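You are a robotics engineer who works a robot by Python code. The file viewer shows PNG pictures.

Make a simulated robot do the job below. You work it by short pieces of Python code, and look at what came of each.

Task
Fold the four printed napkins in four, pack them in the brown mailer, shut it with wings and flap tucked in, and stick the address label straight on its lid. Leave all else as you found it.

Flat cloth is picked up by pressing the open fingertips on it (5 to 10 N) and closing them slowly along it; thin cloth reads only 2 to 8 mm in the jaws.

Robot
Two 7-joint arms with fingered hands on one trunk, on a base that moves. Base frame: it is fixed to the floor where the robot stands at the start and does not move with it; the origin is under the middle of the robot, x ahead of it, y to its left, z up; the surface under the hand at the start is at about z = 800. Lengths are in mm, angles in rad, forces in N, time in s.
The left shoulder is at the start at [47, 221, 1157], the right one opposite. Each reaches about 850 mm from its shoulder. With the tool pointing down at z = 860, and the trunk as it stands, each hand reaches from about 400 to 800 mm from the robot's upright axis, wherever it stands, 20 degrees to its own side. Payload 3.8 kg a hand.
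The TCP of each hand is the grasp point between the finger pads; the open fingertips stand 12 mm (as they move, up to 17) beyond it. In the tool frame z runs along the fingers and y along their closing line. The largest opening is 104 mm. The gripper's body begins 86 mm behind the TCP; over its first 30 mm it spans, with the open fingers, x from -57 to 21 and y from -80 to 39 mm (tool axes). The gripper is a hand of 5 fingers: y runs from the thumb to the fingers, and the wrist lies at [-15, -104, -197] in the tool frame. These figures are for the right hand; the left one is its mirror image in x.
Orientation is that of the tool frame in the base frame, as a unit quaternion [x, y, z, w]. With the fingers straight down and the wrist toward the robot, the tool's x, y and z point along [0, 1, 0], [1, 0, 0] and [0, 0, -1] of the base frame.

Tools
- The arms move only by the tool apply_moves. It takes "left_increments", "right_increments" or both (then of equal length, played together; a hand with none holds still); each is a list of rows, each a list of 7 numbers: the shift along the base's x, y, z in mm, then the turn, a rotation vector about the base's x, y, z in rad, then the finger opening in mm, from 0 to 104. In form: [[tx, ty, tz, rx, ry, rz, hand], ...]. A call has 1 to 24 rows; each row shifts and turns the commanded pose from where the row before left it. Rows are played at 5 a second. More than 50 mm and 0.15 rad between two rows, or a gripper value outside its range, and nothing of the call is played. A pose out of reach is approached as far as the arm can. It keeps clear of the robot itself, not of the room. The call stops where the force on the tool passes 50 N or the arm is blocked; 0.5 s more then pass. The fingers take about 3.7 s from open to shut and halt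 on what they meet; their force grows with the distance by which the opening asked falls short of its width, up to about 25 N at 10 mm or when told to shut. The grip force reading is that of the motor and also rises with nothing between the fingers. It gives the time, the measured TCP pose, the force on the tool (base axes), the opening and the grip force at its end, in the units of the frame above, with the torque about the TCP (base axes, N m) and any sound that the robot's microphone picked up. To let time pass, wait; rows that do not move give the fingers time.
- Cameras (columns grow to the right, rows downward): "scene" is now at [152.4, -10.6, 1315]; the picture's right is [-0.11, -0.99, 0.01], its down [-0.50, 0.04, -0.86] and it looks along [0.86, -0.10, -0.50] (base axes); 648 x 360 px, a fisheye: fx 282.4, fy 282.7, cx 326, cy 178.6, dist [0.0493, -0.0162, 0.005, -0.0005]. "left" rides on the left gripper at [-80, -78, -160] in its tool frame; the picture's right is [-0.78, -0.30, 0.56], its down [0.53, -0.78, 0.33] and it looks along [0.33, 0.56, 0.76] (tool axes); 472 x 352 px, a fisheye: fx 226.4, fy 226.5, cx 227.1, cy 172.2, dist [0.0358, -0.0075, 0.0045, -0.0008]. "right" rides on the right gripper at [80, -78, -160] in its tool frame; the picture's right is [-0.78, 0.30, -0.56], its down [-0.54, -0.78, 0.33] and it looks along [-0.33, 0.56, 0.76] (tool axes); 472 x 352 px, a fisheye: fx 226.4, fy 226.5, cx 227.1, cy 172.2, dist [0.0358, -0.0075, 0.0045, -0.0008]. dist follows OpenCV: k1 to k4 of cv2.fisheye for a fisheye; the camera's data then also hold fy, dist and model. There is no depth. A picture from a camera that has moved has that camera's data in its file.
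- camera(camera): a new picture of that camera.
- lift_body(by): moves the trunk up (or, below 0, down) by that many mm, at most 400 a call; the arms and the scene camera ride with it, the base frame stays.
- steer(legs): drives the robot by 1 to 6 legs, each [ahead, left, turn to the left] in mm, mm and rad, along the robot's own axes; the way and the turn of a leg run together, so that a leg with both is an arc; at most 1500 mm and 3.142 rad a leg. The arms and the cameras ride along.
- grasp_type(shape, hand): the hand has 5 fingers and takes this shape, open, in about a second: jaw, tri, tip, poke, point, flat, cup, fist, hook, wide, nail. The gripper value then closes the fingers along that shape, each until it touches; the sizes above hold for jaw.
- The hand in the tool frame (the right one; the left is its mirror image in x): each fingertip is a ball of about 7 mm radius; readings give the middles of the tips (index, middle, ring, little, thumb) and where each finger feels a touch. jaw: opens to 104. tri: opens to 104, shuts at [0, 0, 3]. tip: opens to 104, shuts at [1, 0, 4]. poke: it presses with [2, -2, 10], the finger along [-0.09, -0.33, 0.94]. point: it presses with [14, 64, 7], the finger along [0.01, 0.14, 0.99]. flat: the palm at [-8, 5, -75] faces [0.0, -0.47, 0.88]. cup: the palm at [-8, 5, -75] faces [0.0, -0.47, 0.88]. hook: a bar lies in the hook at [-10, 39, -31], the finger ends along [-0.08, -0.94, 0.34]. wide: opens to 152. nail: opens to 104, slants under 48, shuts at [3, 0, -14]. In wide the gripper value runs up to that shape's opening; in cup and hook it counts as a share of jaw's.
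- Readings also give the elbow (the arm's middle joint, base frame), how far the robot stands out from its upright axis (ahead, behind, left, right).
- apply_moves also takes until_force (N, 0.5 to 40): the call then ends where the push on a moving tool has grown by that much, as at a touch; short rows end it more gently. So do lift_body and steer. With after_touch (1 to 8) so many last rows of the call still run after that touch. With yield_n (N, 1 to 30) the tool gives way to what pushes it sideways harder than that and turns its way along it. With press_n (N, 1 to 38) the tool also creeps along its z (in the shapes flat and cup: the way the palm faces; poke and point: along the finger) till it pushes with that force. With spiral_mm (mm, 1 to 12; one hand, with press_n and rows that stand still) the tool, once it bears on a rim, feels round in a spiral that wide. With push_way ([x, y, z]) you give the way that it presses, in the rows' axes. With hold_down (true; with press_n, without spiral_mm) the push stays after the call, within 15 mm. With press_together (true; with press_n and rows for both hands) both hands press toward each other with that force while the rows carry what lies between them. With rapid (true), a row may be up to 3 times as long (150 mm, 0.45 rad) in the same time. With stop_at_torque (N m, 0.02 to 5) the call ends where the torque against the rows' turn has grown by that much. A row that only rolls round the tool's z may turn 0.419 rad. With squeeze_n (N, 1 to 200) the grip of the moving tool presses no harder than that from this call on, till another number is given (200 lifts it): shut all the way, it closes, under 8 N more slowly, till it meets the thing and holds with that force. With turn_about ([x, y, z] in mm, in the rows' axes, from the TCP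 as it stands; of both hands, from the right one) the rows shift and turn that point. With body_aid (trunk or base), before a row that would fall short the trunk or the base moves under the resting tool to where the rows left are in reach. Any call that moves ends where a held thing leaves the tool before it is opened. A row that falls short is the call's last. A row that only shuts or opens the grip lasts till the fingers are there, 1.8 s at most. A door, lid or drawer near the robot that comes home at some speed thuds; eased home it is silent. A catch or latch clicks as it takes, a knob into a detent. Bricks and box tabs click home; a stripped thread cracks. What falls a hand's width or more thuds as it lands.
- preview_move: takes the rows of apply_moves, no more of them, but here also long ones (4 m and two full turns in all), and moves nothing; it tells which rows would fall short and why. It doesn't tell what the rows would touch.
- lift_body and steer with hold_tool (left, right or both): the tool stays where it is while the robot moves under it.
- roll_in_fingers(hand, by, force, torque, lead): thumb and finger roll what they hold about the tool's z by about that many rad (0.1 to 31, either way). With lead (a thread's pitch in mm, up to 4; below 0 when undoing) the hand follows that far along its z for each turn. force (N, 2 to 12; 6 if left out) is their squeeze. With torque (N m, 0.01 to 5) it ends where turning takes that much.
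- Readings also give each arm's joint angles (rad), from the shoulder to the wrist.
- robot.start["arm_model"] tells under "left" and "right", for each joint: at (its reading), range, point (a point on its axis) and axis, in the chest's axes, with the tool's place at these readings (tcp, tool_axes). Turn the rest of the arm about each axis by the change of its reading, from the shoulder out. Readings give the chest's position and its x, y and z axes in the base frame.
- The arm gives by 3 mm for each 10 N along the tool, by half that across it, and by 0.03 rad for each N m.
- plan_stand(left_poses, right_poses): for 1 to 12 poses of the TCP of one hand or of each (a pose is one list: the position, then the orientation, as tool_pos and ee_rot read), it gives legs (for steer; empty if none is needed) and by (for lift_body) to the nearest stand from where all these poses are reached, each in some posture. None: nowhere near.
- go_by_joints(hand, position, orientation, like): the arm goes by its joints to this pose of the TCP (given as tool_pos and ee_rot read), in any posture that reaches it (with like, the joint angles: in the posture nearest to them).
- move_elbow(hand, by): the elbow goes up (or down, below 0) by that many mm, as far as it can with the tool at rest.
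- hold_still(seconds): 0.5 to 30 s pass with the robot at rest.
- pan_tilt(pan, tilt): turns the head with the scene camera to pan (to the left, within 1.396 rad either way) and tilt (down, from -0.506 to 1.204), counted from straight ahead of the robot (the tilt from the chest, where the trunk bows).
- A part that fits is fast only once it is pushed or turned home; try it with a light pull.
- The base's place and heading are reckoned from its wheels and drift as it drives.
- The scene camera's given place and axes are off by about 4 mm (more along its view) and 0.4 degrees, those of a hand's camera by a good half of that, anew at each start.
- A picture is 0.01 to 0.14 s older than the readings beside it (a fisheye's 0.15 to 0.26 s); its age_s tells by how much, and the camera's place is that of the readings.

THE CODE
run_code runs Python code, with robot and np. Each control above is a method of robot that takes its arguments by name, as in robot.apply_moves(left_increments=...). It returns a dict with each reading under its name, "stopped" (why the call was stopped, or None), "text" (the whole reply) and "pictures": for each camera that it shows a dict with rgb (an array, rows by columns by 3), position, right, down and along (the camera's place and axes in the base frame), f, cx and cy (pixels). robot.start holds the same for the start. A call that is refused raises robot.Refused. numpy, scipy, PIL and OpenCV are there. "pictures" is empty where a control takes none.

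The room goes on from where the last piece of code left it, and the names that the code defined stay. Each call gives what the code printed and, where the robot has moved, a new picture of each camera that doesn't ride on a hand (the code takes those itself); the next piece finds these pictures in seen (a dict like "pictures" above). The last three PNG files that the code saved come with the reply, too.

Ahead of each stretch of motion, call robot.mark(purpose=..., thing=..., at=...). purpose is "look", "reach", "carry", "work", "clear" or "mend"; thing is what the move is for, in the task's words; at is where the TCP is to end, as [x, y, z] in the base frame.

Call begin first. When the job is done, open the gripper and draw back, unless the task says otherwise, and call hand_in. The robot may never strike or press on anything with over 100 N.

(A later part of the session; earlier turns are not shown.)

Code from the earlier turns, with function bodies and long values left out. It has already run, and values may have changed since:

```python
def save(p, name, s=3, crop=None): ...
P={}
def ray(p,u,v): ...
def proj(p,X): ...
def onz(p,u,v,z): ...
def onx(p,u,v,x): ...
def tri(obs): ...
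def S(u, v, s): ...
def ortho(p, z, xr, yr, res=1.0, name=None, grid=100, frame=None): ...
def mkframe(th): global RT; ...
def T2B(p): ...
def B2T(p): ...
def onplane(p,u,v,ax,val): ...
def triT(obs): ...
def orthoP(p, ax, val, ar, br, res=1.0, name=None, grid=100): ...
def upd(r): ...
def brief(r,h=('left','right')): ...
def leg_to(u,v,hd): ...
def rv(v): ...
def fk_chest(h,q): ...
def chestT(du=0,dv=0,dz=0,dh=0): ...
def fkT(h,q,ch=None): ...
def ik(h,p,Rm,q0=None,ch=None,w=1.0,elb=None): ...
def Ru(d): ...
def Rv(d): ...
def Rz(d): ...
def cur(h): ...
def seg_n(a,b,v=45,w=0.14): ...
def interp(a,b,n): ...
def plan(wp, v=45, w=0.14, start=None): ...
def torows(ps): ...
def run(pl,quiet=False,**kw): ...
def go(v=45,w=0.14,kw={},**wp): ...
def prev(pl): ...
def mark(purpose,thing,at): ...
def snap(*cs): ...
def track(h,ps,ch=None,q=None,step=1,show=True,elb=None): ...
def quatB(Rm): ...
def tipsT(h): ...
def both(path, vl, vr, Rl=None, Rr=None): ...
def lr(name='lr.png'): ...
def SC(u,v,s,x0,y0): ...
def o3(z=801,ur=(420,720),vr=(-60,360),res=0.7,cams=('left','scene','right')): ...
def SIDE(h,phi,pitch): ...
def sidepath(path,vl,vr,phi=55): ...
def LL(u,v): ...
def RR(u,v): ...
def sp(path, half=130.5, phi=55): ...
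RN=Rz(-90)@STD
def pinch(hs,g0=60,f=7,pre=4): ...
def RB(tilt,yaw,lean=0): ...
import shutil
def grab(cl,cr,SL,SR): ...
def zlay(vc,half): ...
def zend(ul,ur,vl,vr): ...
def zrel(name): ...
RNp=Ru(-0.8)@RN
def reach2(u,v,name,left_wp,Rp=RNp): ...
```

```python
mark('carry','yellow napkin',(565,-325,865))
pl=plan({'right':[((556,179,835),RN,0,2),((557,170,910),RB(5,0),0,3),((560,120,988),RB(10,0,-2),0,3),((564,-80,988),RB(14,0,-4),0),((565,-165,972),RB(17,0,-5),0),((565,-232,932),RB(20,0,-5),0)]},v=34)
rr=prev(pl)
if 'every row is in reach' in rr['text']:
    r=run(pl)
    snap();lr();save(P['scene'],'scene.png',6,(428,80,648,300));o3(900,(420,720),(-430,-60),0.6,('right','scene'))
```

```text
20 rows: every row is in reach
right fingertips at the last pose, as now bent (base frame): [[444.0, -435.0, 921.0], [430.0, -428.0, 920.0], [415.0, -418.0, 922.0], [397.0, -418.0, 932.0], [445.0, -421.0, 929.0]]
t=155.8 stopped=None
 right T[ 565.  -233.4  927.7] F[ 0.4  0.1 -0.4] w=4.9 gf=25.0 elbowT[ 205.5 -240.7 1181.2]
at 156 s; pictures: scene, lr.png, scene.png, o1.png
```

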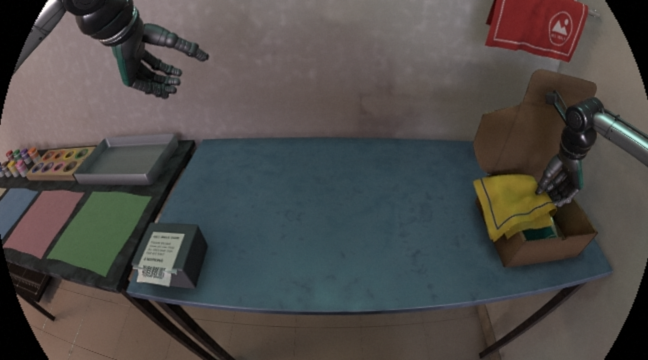

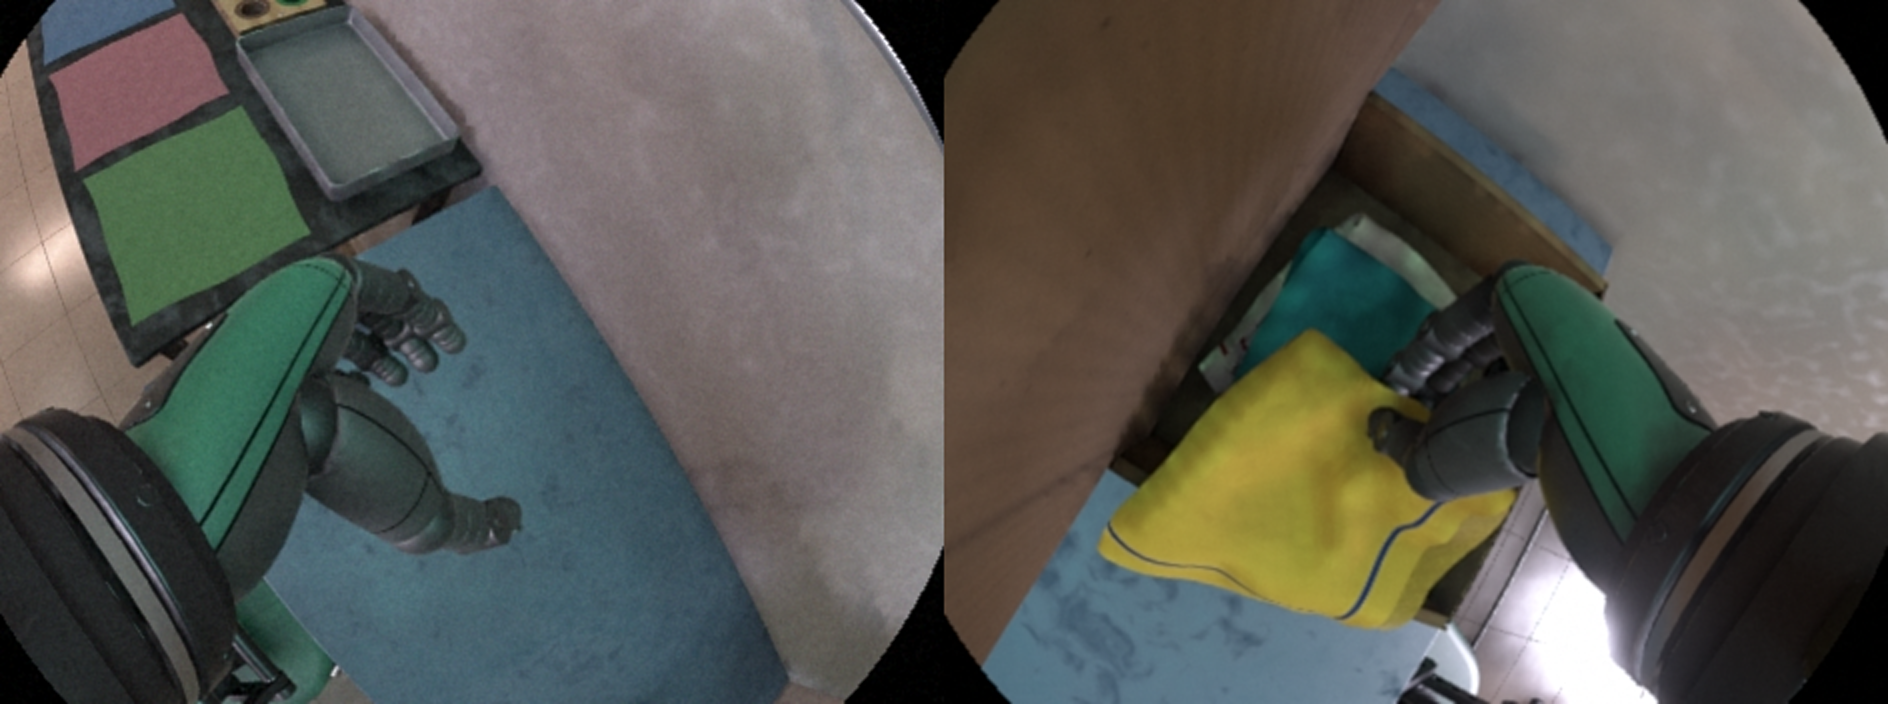

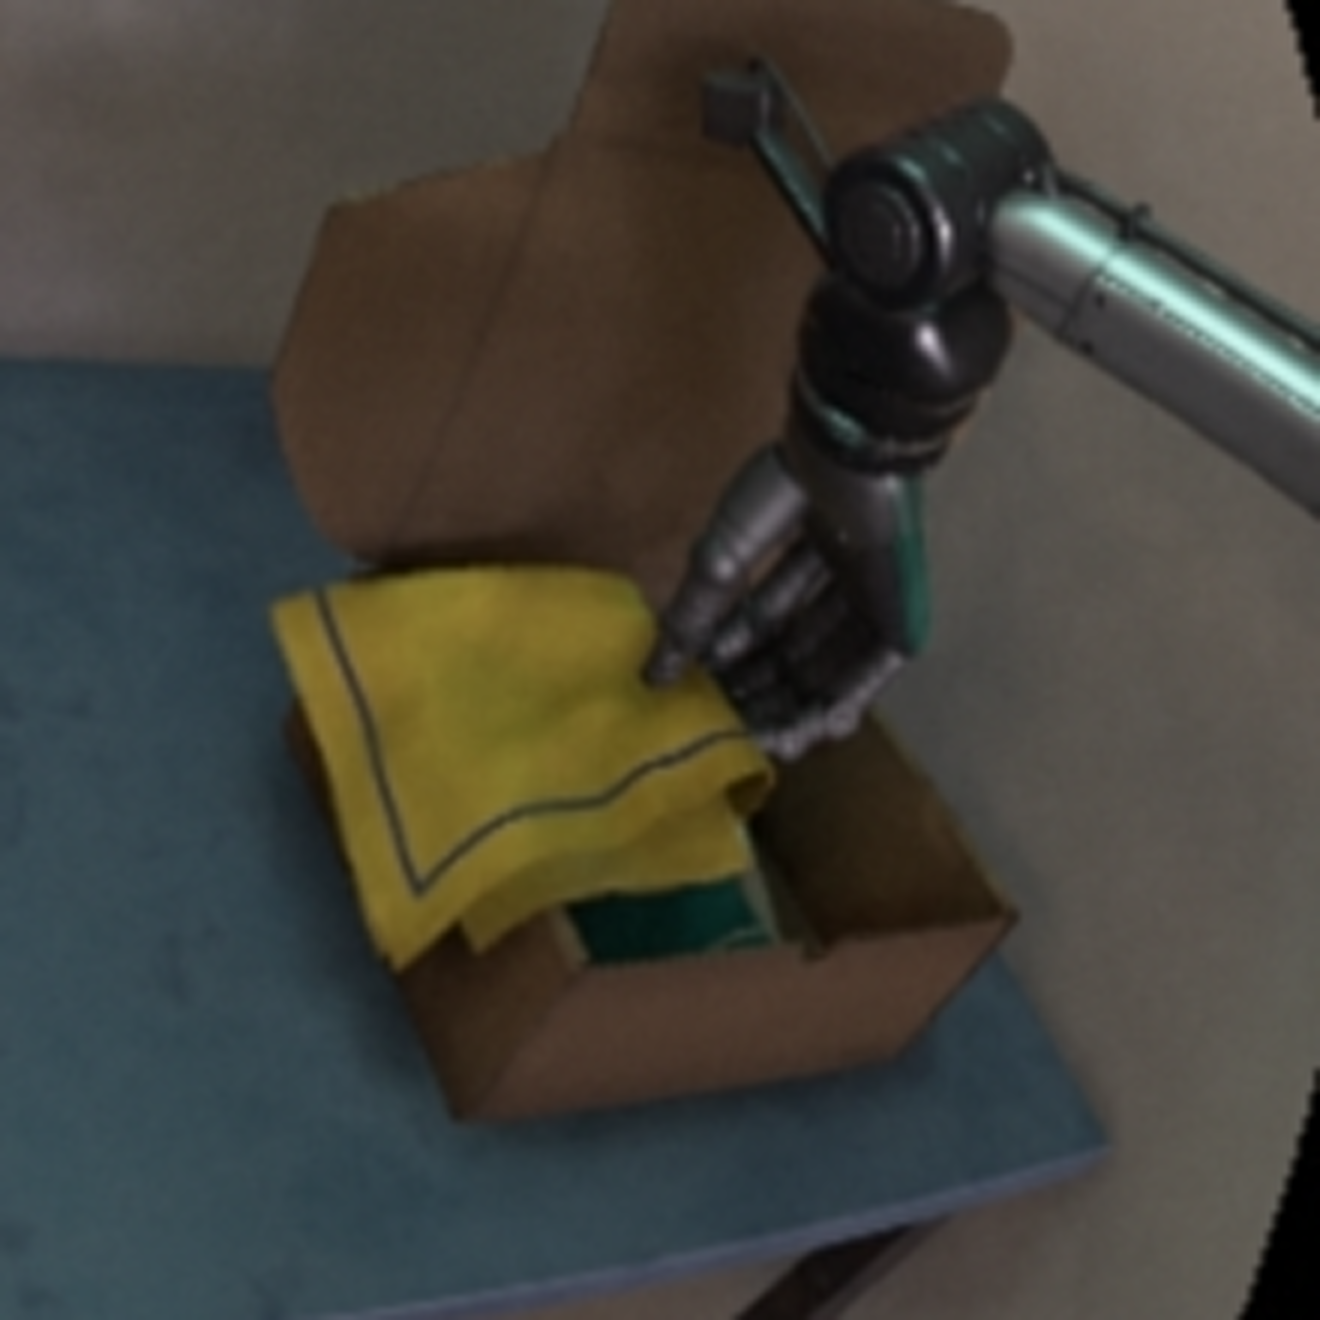

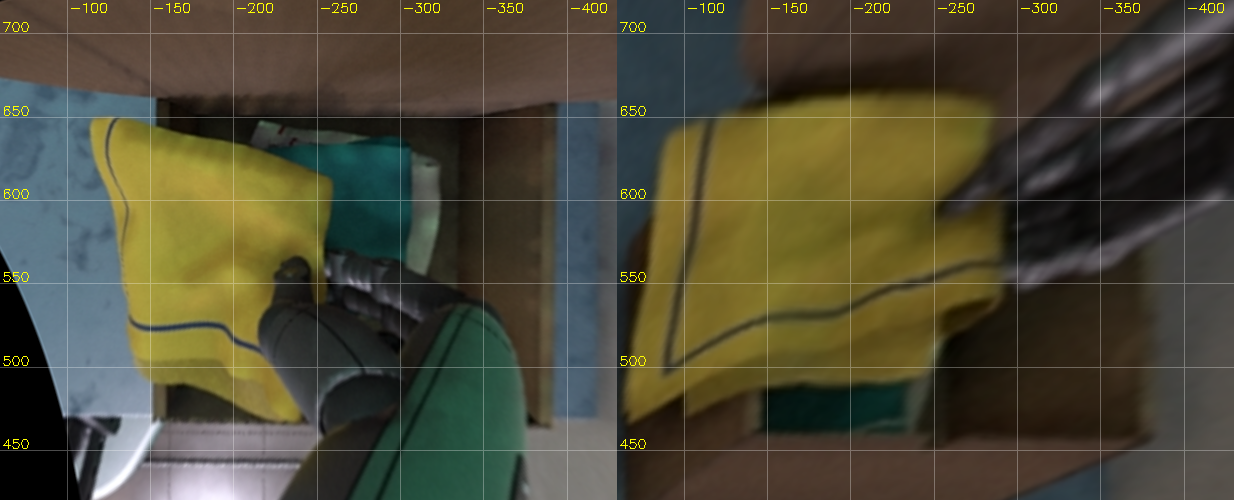

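```python
r=go(v=22,right=[((570,-256,925),RB(20,8,-5),0,3),((571,-296,890),RB(16,8,-5),0,3),((571,-329,864),RB(8,8,-5),0,2)])
snap();lr();save(P['scene'],'scene.png',6,(428,80,648,300));o3(825,(420,720),(-430,-110),0.5,('right',))
```

```text
t=158.6 stopped=None
 right T[ 571.1 -327.8  864.8] F[-0.8  0.8  0.2] w=4.9 gf=25.1 elbowT[ 213.1 -237.9 1168. ]
at 159 s; pictures: scene, lr.png, scene.png, o1.png
```

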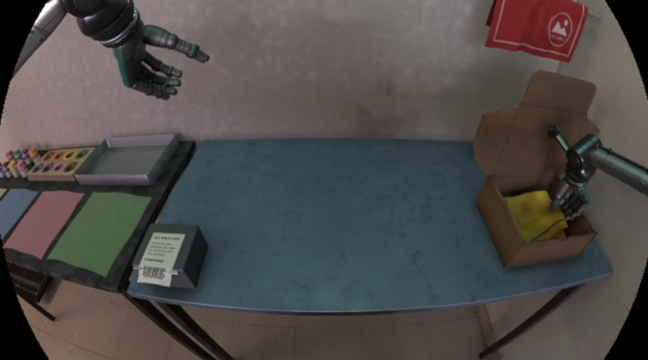

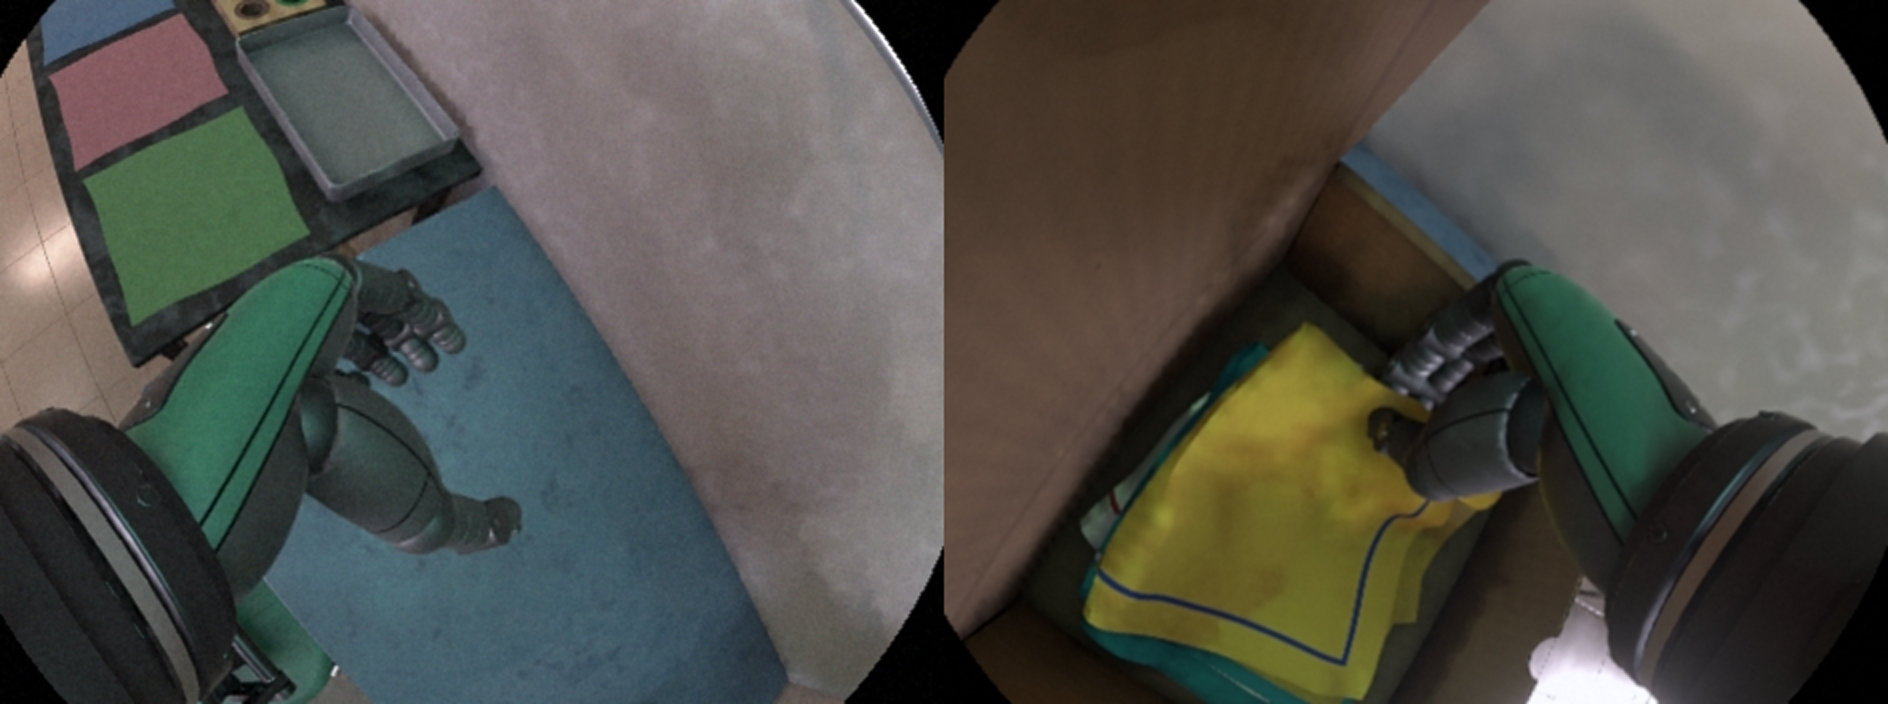

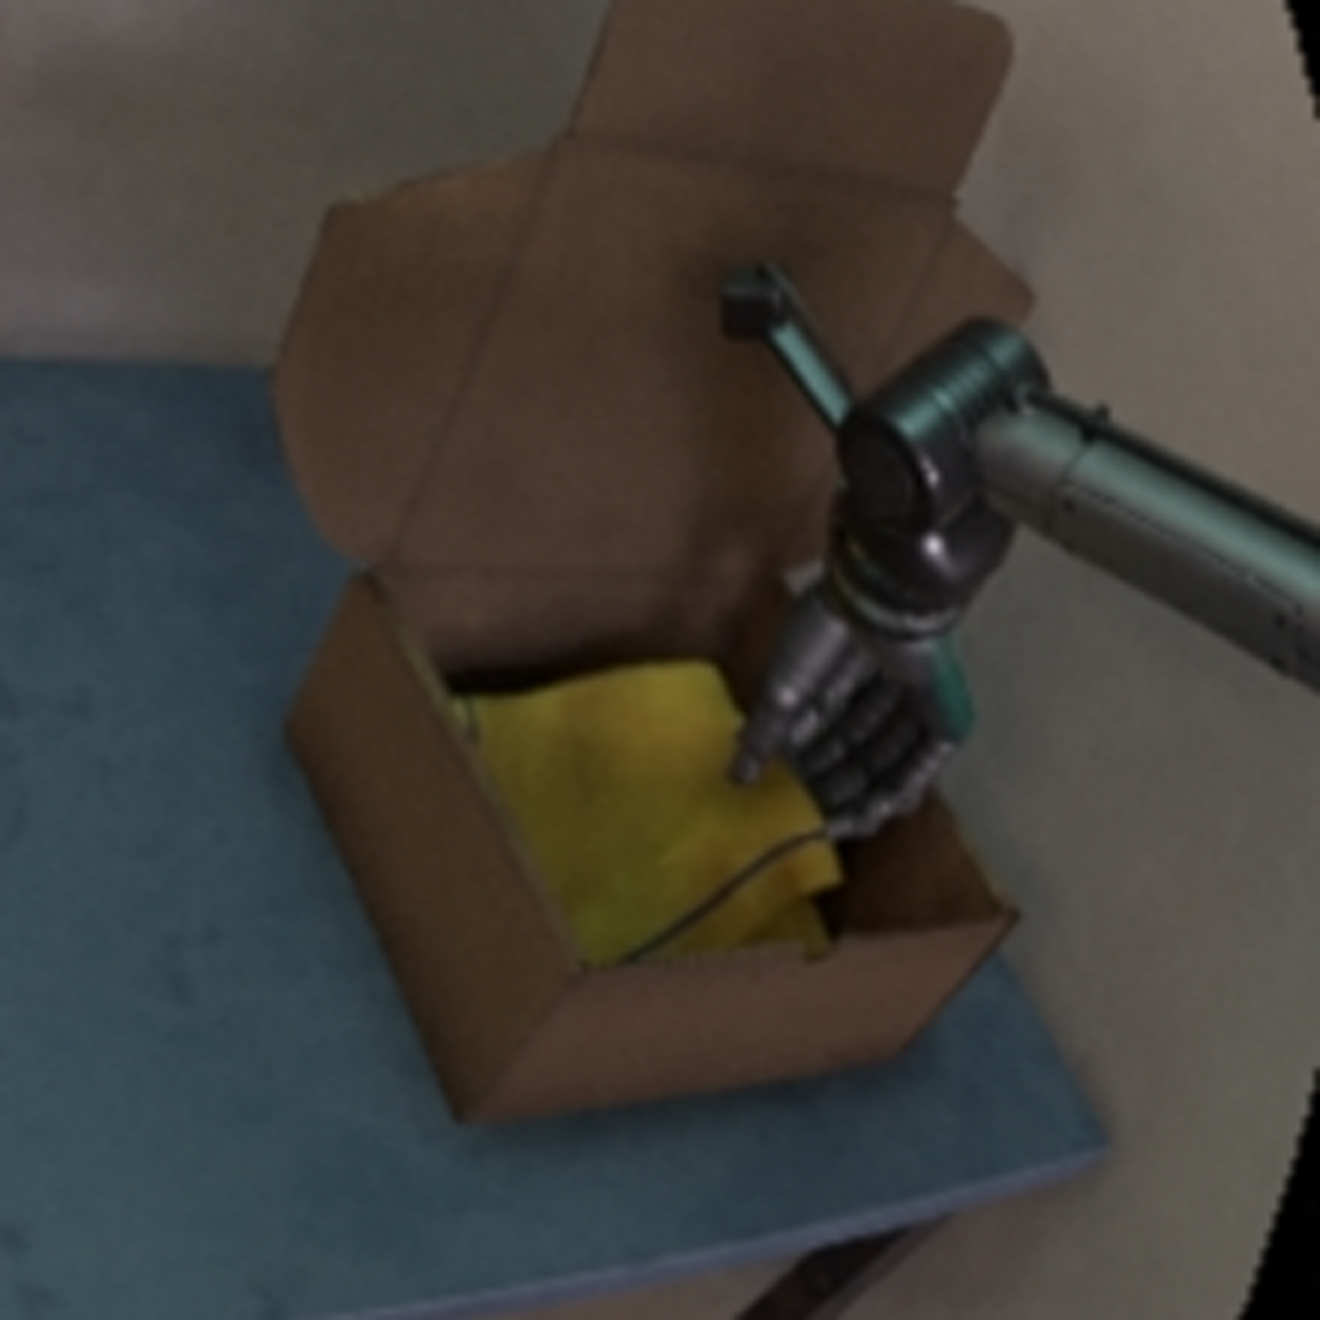

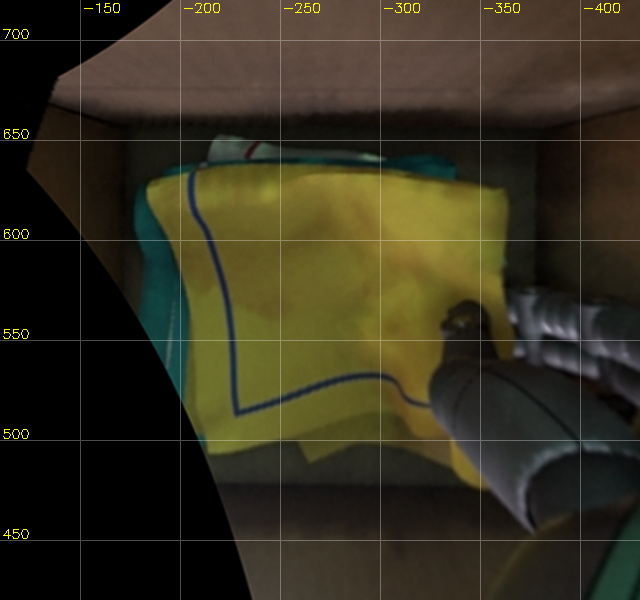

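```python
mark('clear','yellow napkin',(560,-290,915))
r=run(plan({'right':[((571,-322,857),RB(5,8,-5),0,1),((571,-320,857),None,14,3),((571,-315,862),None,28,3),((568,-308,900),None,30,2),((556,-285,915),RB(3,5,-3),16,2)]}))
snap('right','scene');save(P['right'],'c1.png',2);save(P['scene'],'scene.png',6,(428,80,648,300));o3(825,(420,720),(-430,-110),0.5,('right',))
```

```text
t=162.0 stopped=None
 right T[ 555.5 -285.6  914.8] F[ 0.2  0.2 -0.3] w=16.6 gf=0.0 elbowT[ 201.8 -242.3 1176.9]
at 162 s; pictures: scene, c1.png, scene.png, o1.png
```

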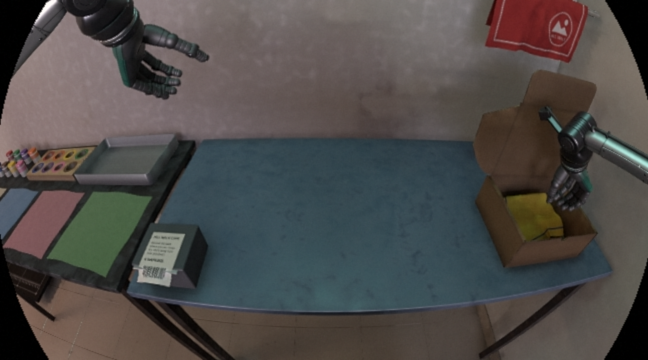

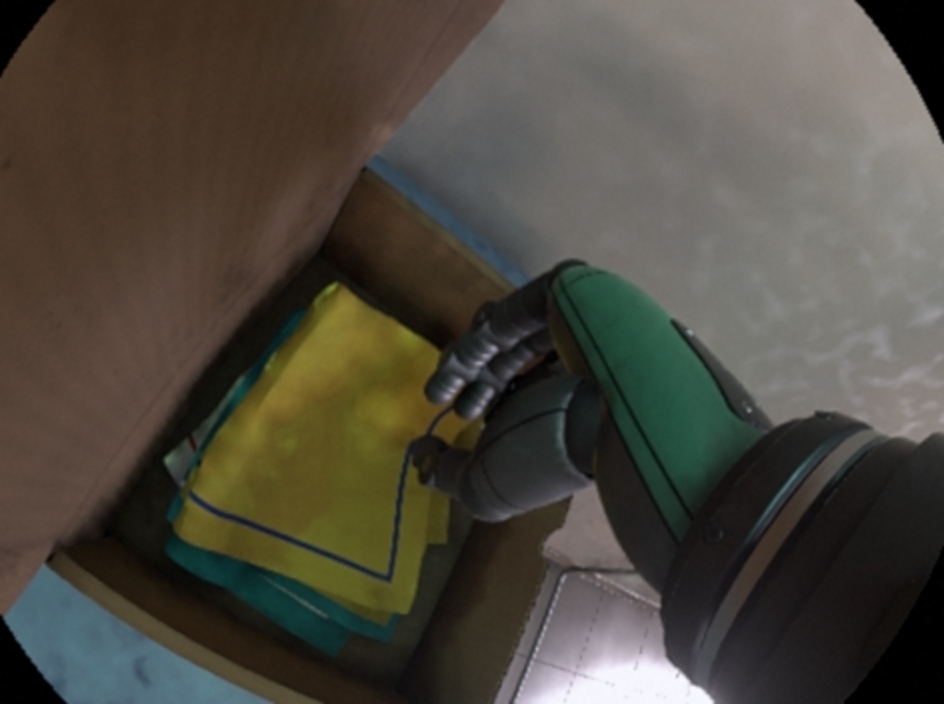

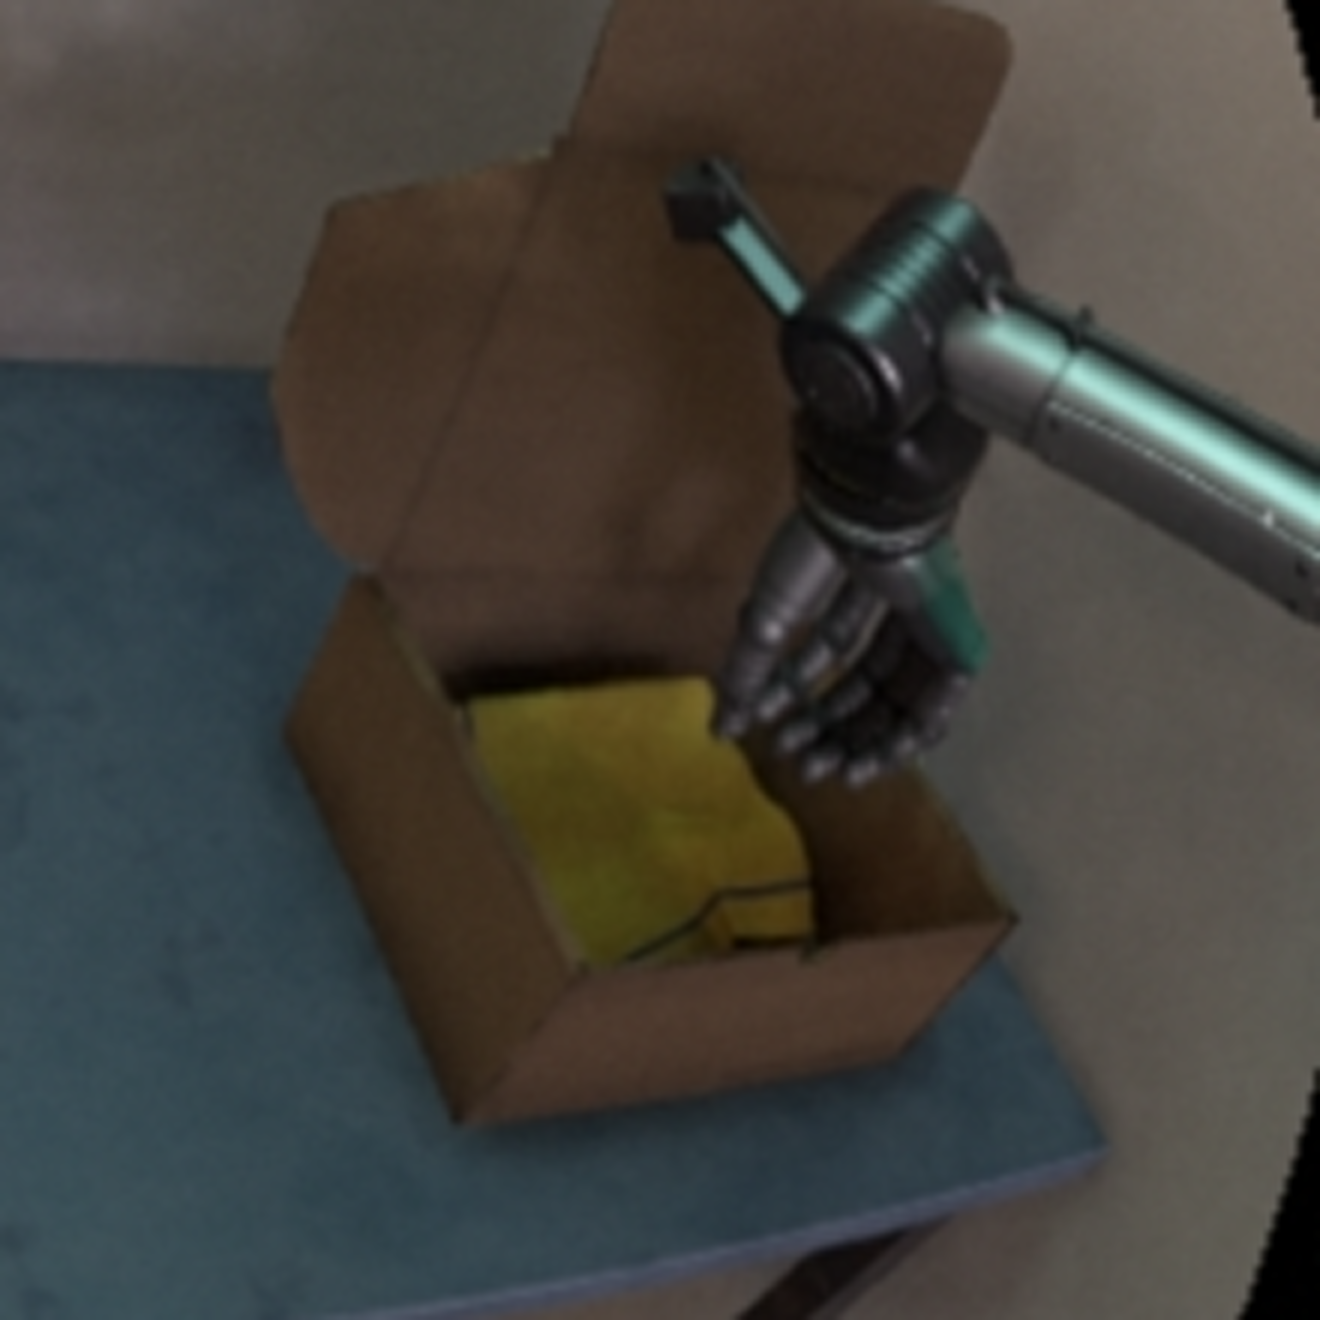

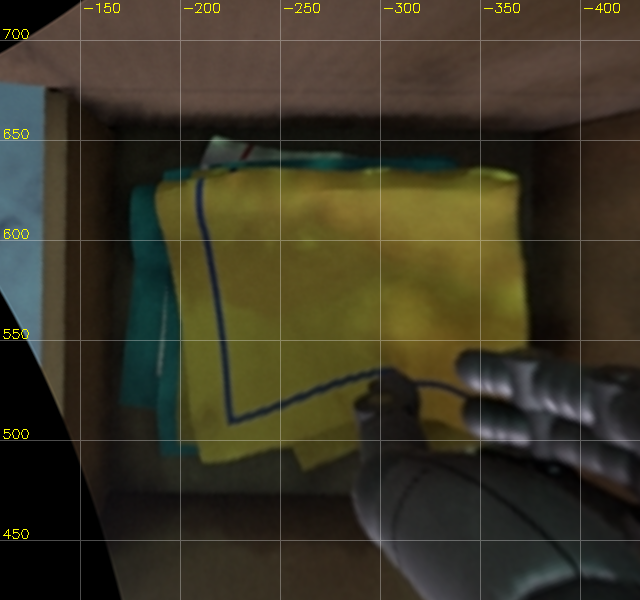

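```python
mark('mend','yellow napkin',(550,-306,824))
RM=RB(0,3,0)
r=run(plan({'right':[((550,-274,850),RM,12,2)]}),quiet=True)
r=run(plan({'right':[((550,-274,820),RM,12,10)]}),until_force=1.5)
z=cur('right')[0][2]
snap('right');o3(820,(420,720),(-430,-110),0.5,('right',));shutil.copy('o1.png','c2.png')
if r['stopped']:
    r=run(plan({'right':[((550,-306,z-0.4),RM,12,7)]}))
    snap('right','scene');save(P['right'],'c1.png',2);o3(820,(420,720),(-430,-110),0.5,('right',))
```

```text
t=165.6 stopped=stopped in row 10 (right hand): the force on the tool changed by as much as was asked; the commanded pose now lies on the row's line, as far along as the tool got
 right T[ 550.4 -273.9  821.7] F[0.2 0.1 0.6] w=13.8 gf=0.0 elbowT[ 234.7 -227.3 1153.8]
t=167.4 stopped=None
 right T[ 550.3 -306.1  821.1] F[0.1 0.4 0.8] w=13.0 gf=0.1 elbowT[ 229.2 -230.4 1151. ]
at 168 s; pictures: scene, c2.png, c1.png, o1.png
```

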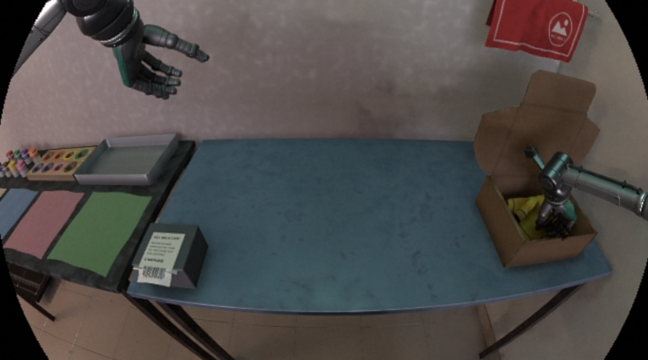

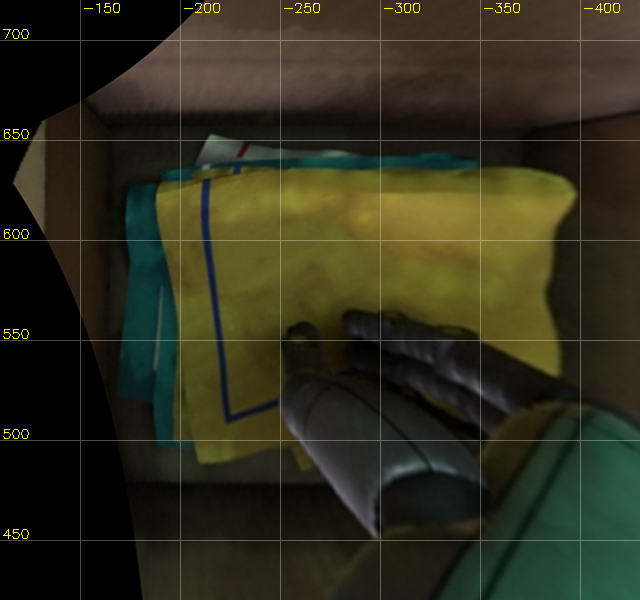

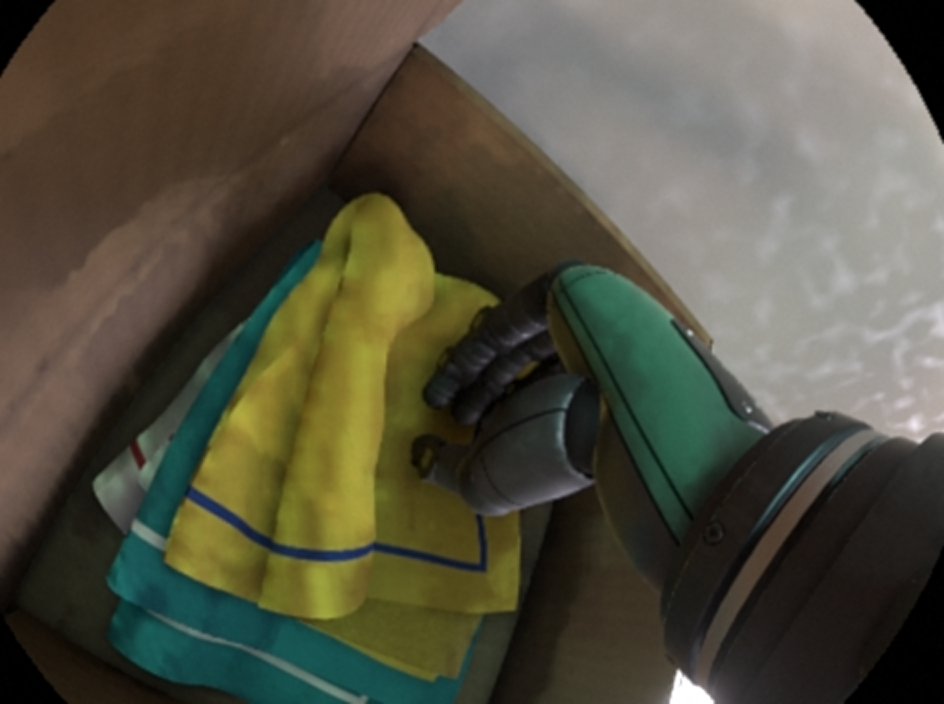

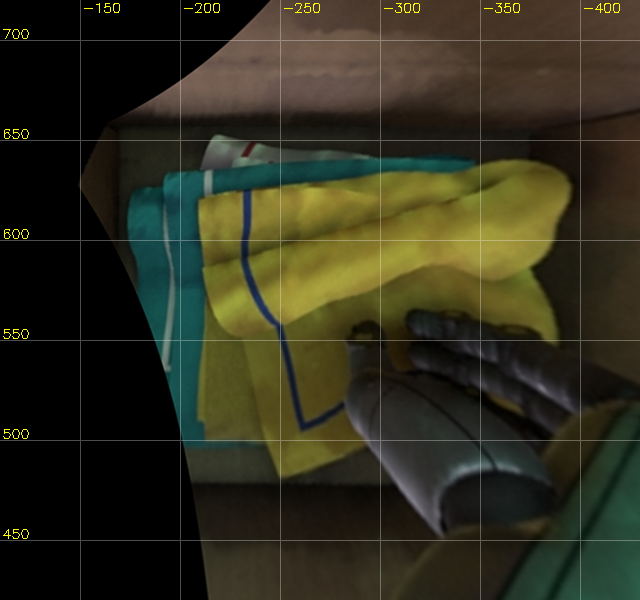

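```python
mark('mend','yellow napkin',(533,-214,826))
RM=RB(14,3,0)
r=run(plan({'right':[((550,-306,850),None,12,2),((535,-250,880),RM,12,2),((533,-216,865),RM,12,2)]}))
snap('right','scene');save(P['right'],'c1.png',2);o3(820,(420,720),(-430,-110),0.5,('right',));save(P['scene'],'scene.png',6,(428,80,648,300))
```

```text
t=169.3 stopped=None
 right T[ 532.7 -215.4  864.3] F[ 0.3  0.1 -0.4] w=13.0 gf=0.1 elbowT[ 206.  -241.7 1164.9]
at 169 s; pictures: scene, c1.png, o1.png, scene.png
```

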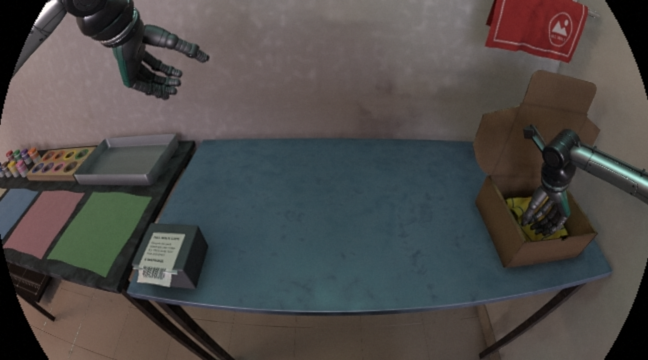

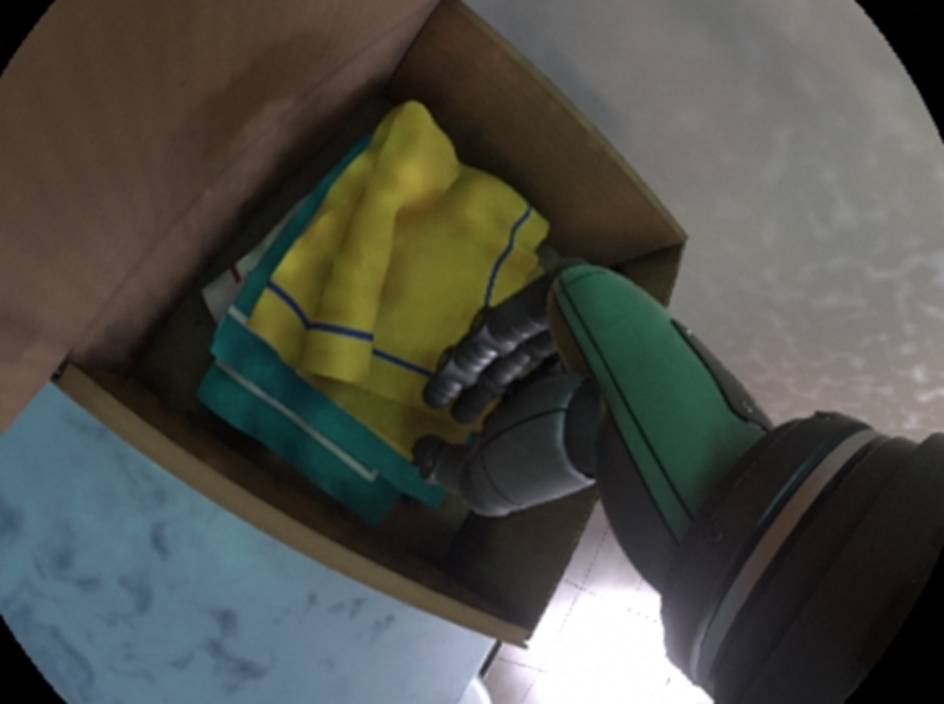

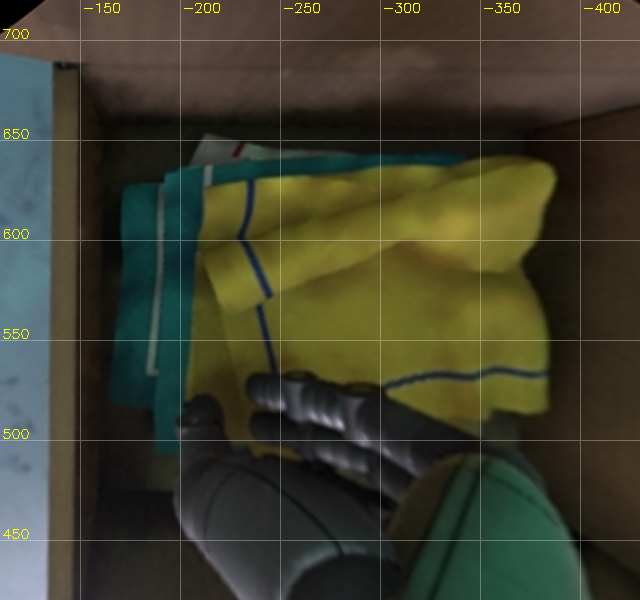

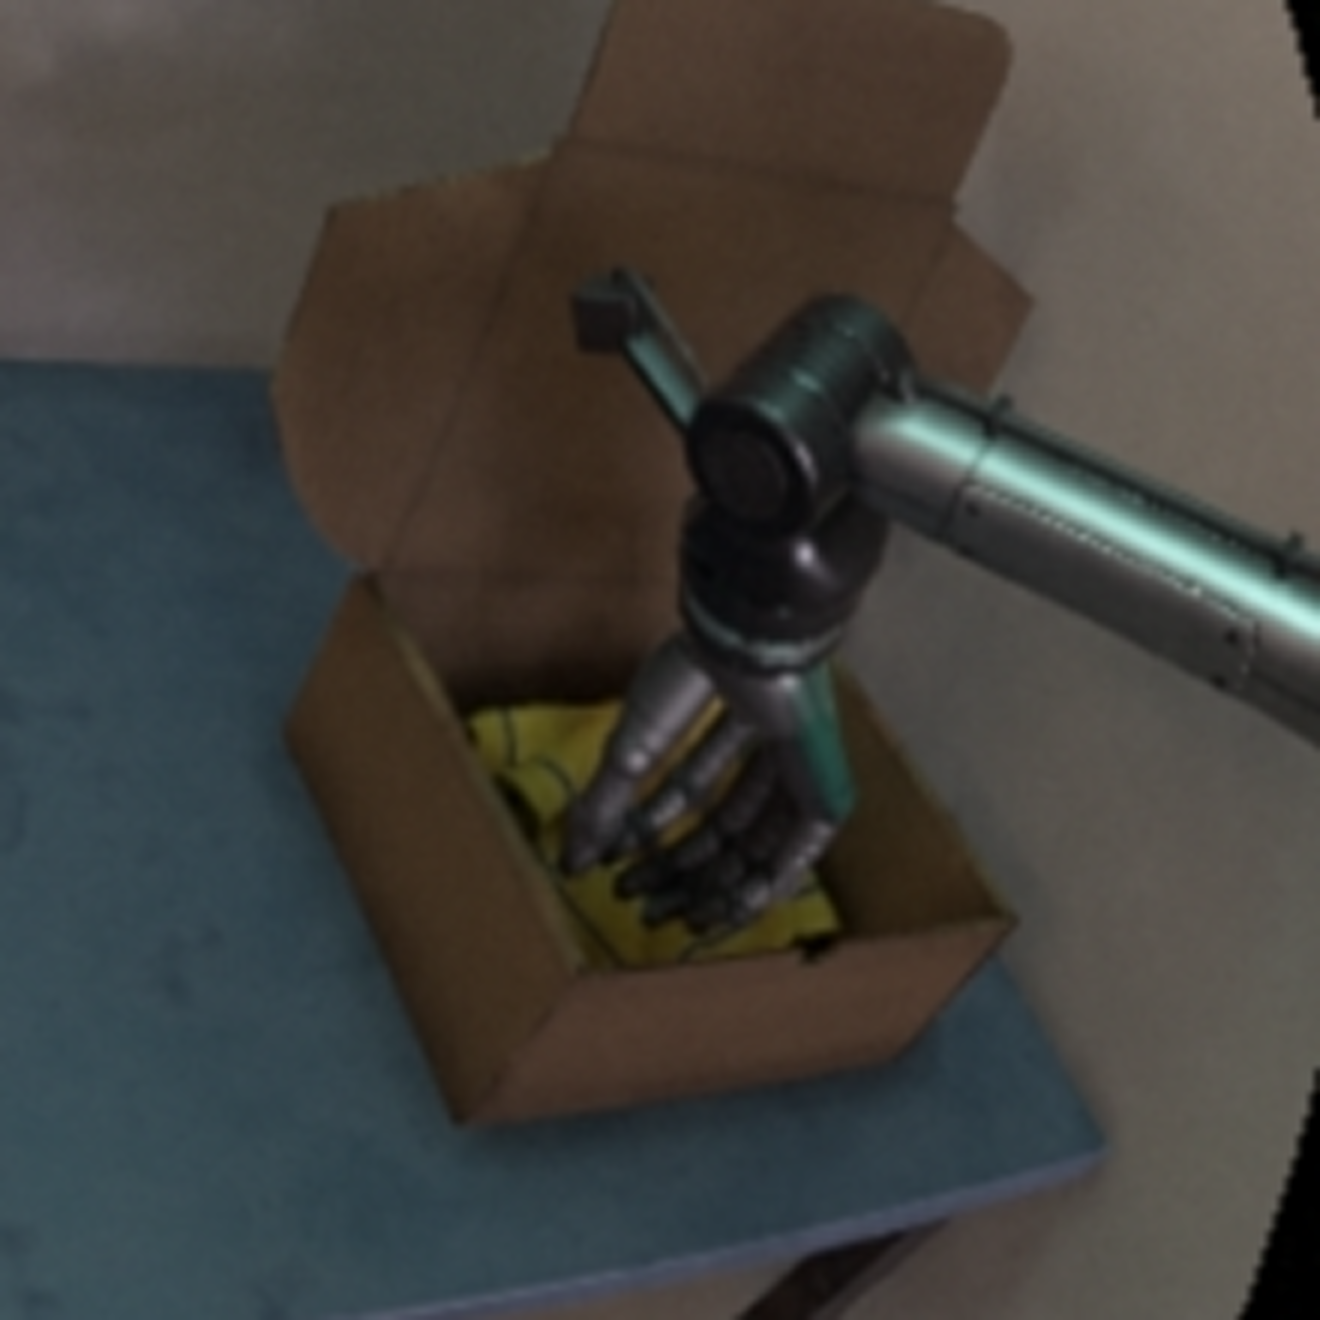

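```python
r=run(plan({'right':[((533,-207,842),RM,12,1)]}),quiet=True)
r=run(plan({'right':[((533,-207,818),RM,12,8)]}),until_force=1.3)
z=cur('right')[0][2];print(tipsT('right'))
if r['stopped']:
    r=run(plan({'right':[((533,-233,z-0.4),RM,12,6)]}))
    snap('right','scene');save(P['right'],'c1.png',2);o3(820,(420,720),(-430,-110),0.5,('right',))
```

```text
t=172.2 stopped=stopped in row 8 (right hand): the force on the tool changed by as much as was asked; the commanded pose now lies on the row's line, as far along as the tool got
 right T[ 532.8 -206.9  823.7] F[0.3 0.1 1.4] w=12.2 gf=0.1 elbowT[ 217.5 -236.2 1154. ]
[[ 539.3 -218.   816.5]
 [ 522.5 -218.9  817.8]
 [ 505.8 -221.2  818.9]
 [ 492.1 -226.4  831.9]
 [ 532.2 -192.5  824.1]]
t=173.9 stopped=None
 right T[ 533.4 -232.8  823.3] F[0.1 0.7 1.4] w=11.4 gf=0.1 elbowT[ 210.6 -239.8 1153.1]
at 174 s; pictures: scene, c1.png, o1.png
```

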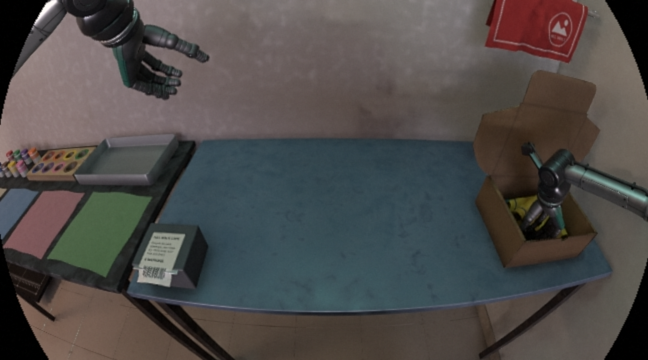

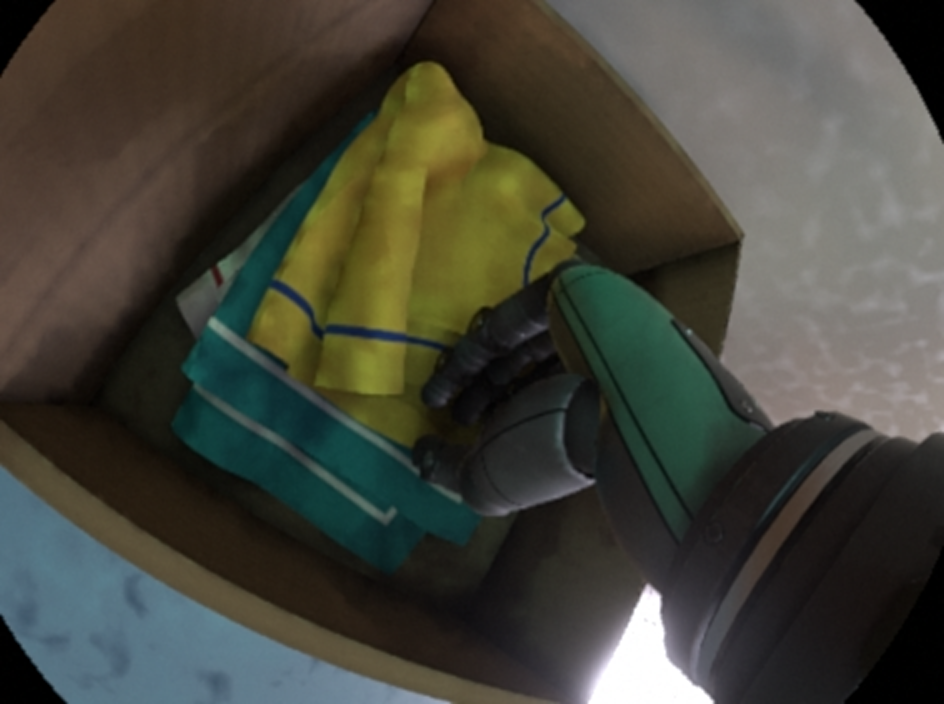

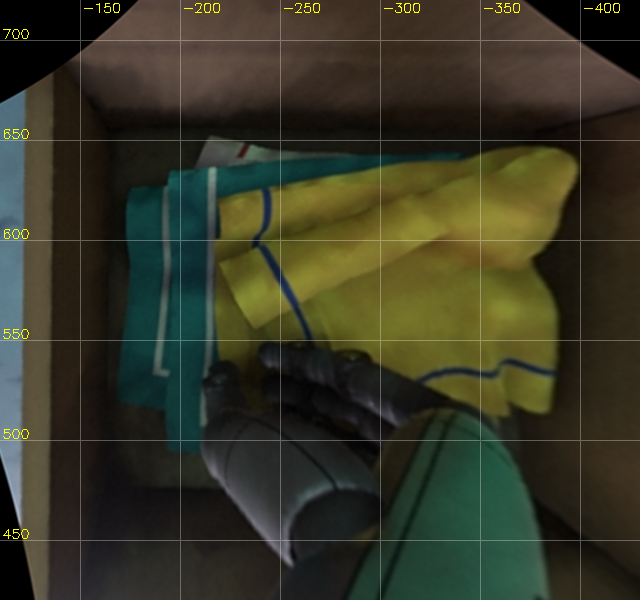

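```python
mark('mend','yellow napkin',(612,-240,836))
RM2=RB(0,40,0)
r=run(plan({'right':[((533,-236,842),RB(8,18,0),12,2),((545,-243,836),RM2,12,3),((612,-238,836),RM2,12,7),((600,-245,880),RM2,12,2),((550,-250,960),RB(12,20,-5),30,3)]}))
snap('right','scene');save(P['right'],'c1.png',2);o3(825,(420,720),(-430,-110),0.5,('right',));save(P['scene'],'scene.png',6,(428,80,648,300))
```

```text
t=178.2 stopped=None
 right T[ 549.7 -249.8  959.1] F[ 0.   0.2 -0.1] w=29.1 gf=0.1 elbowT[ 171.6 -252.9 1173.2]
at 178 s; pictures: scene, c1.png, o1.png, scene.png
```

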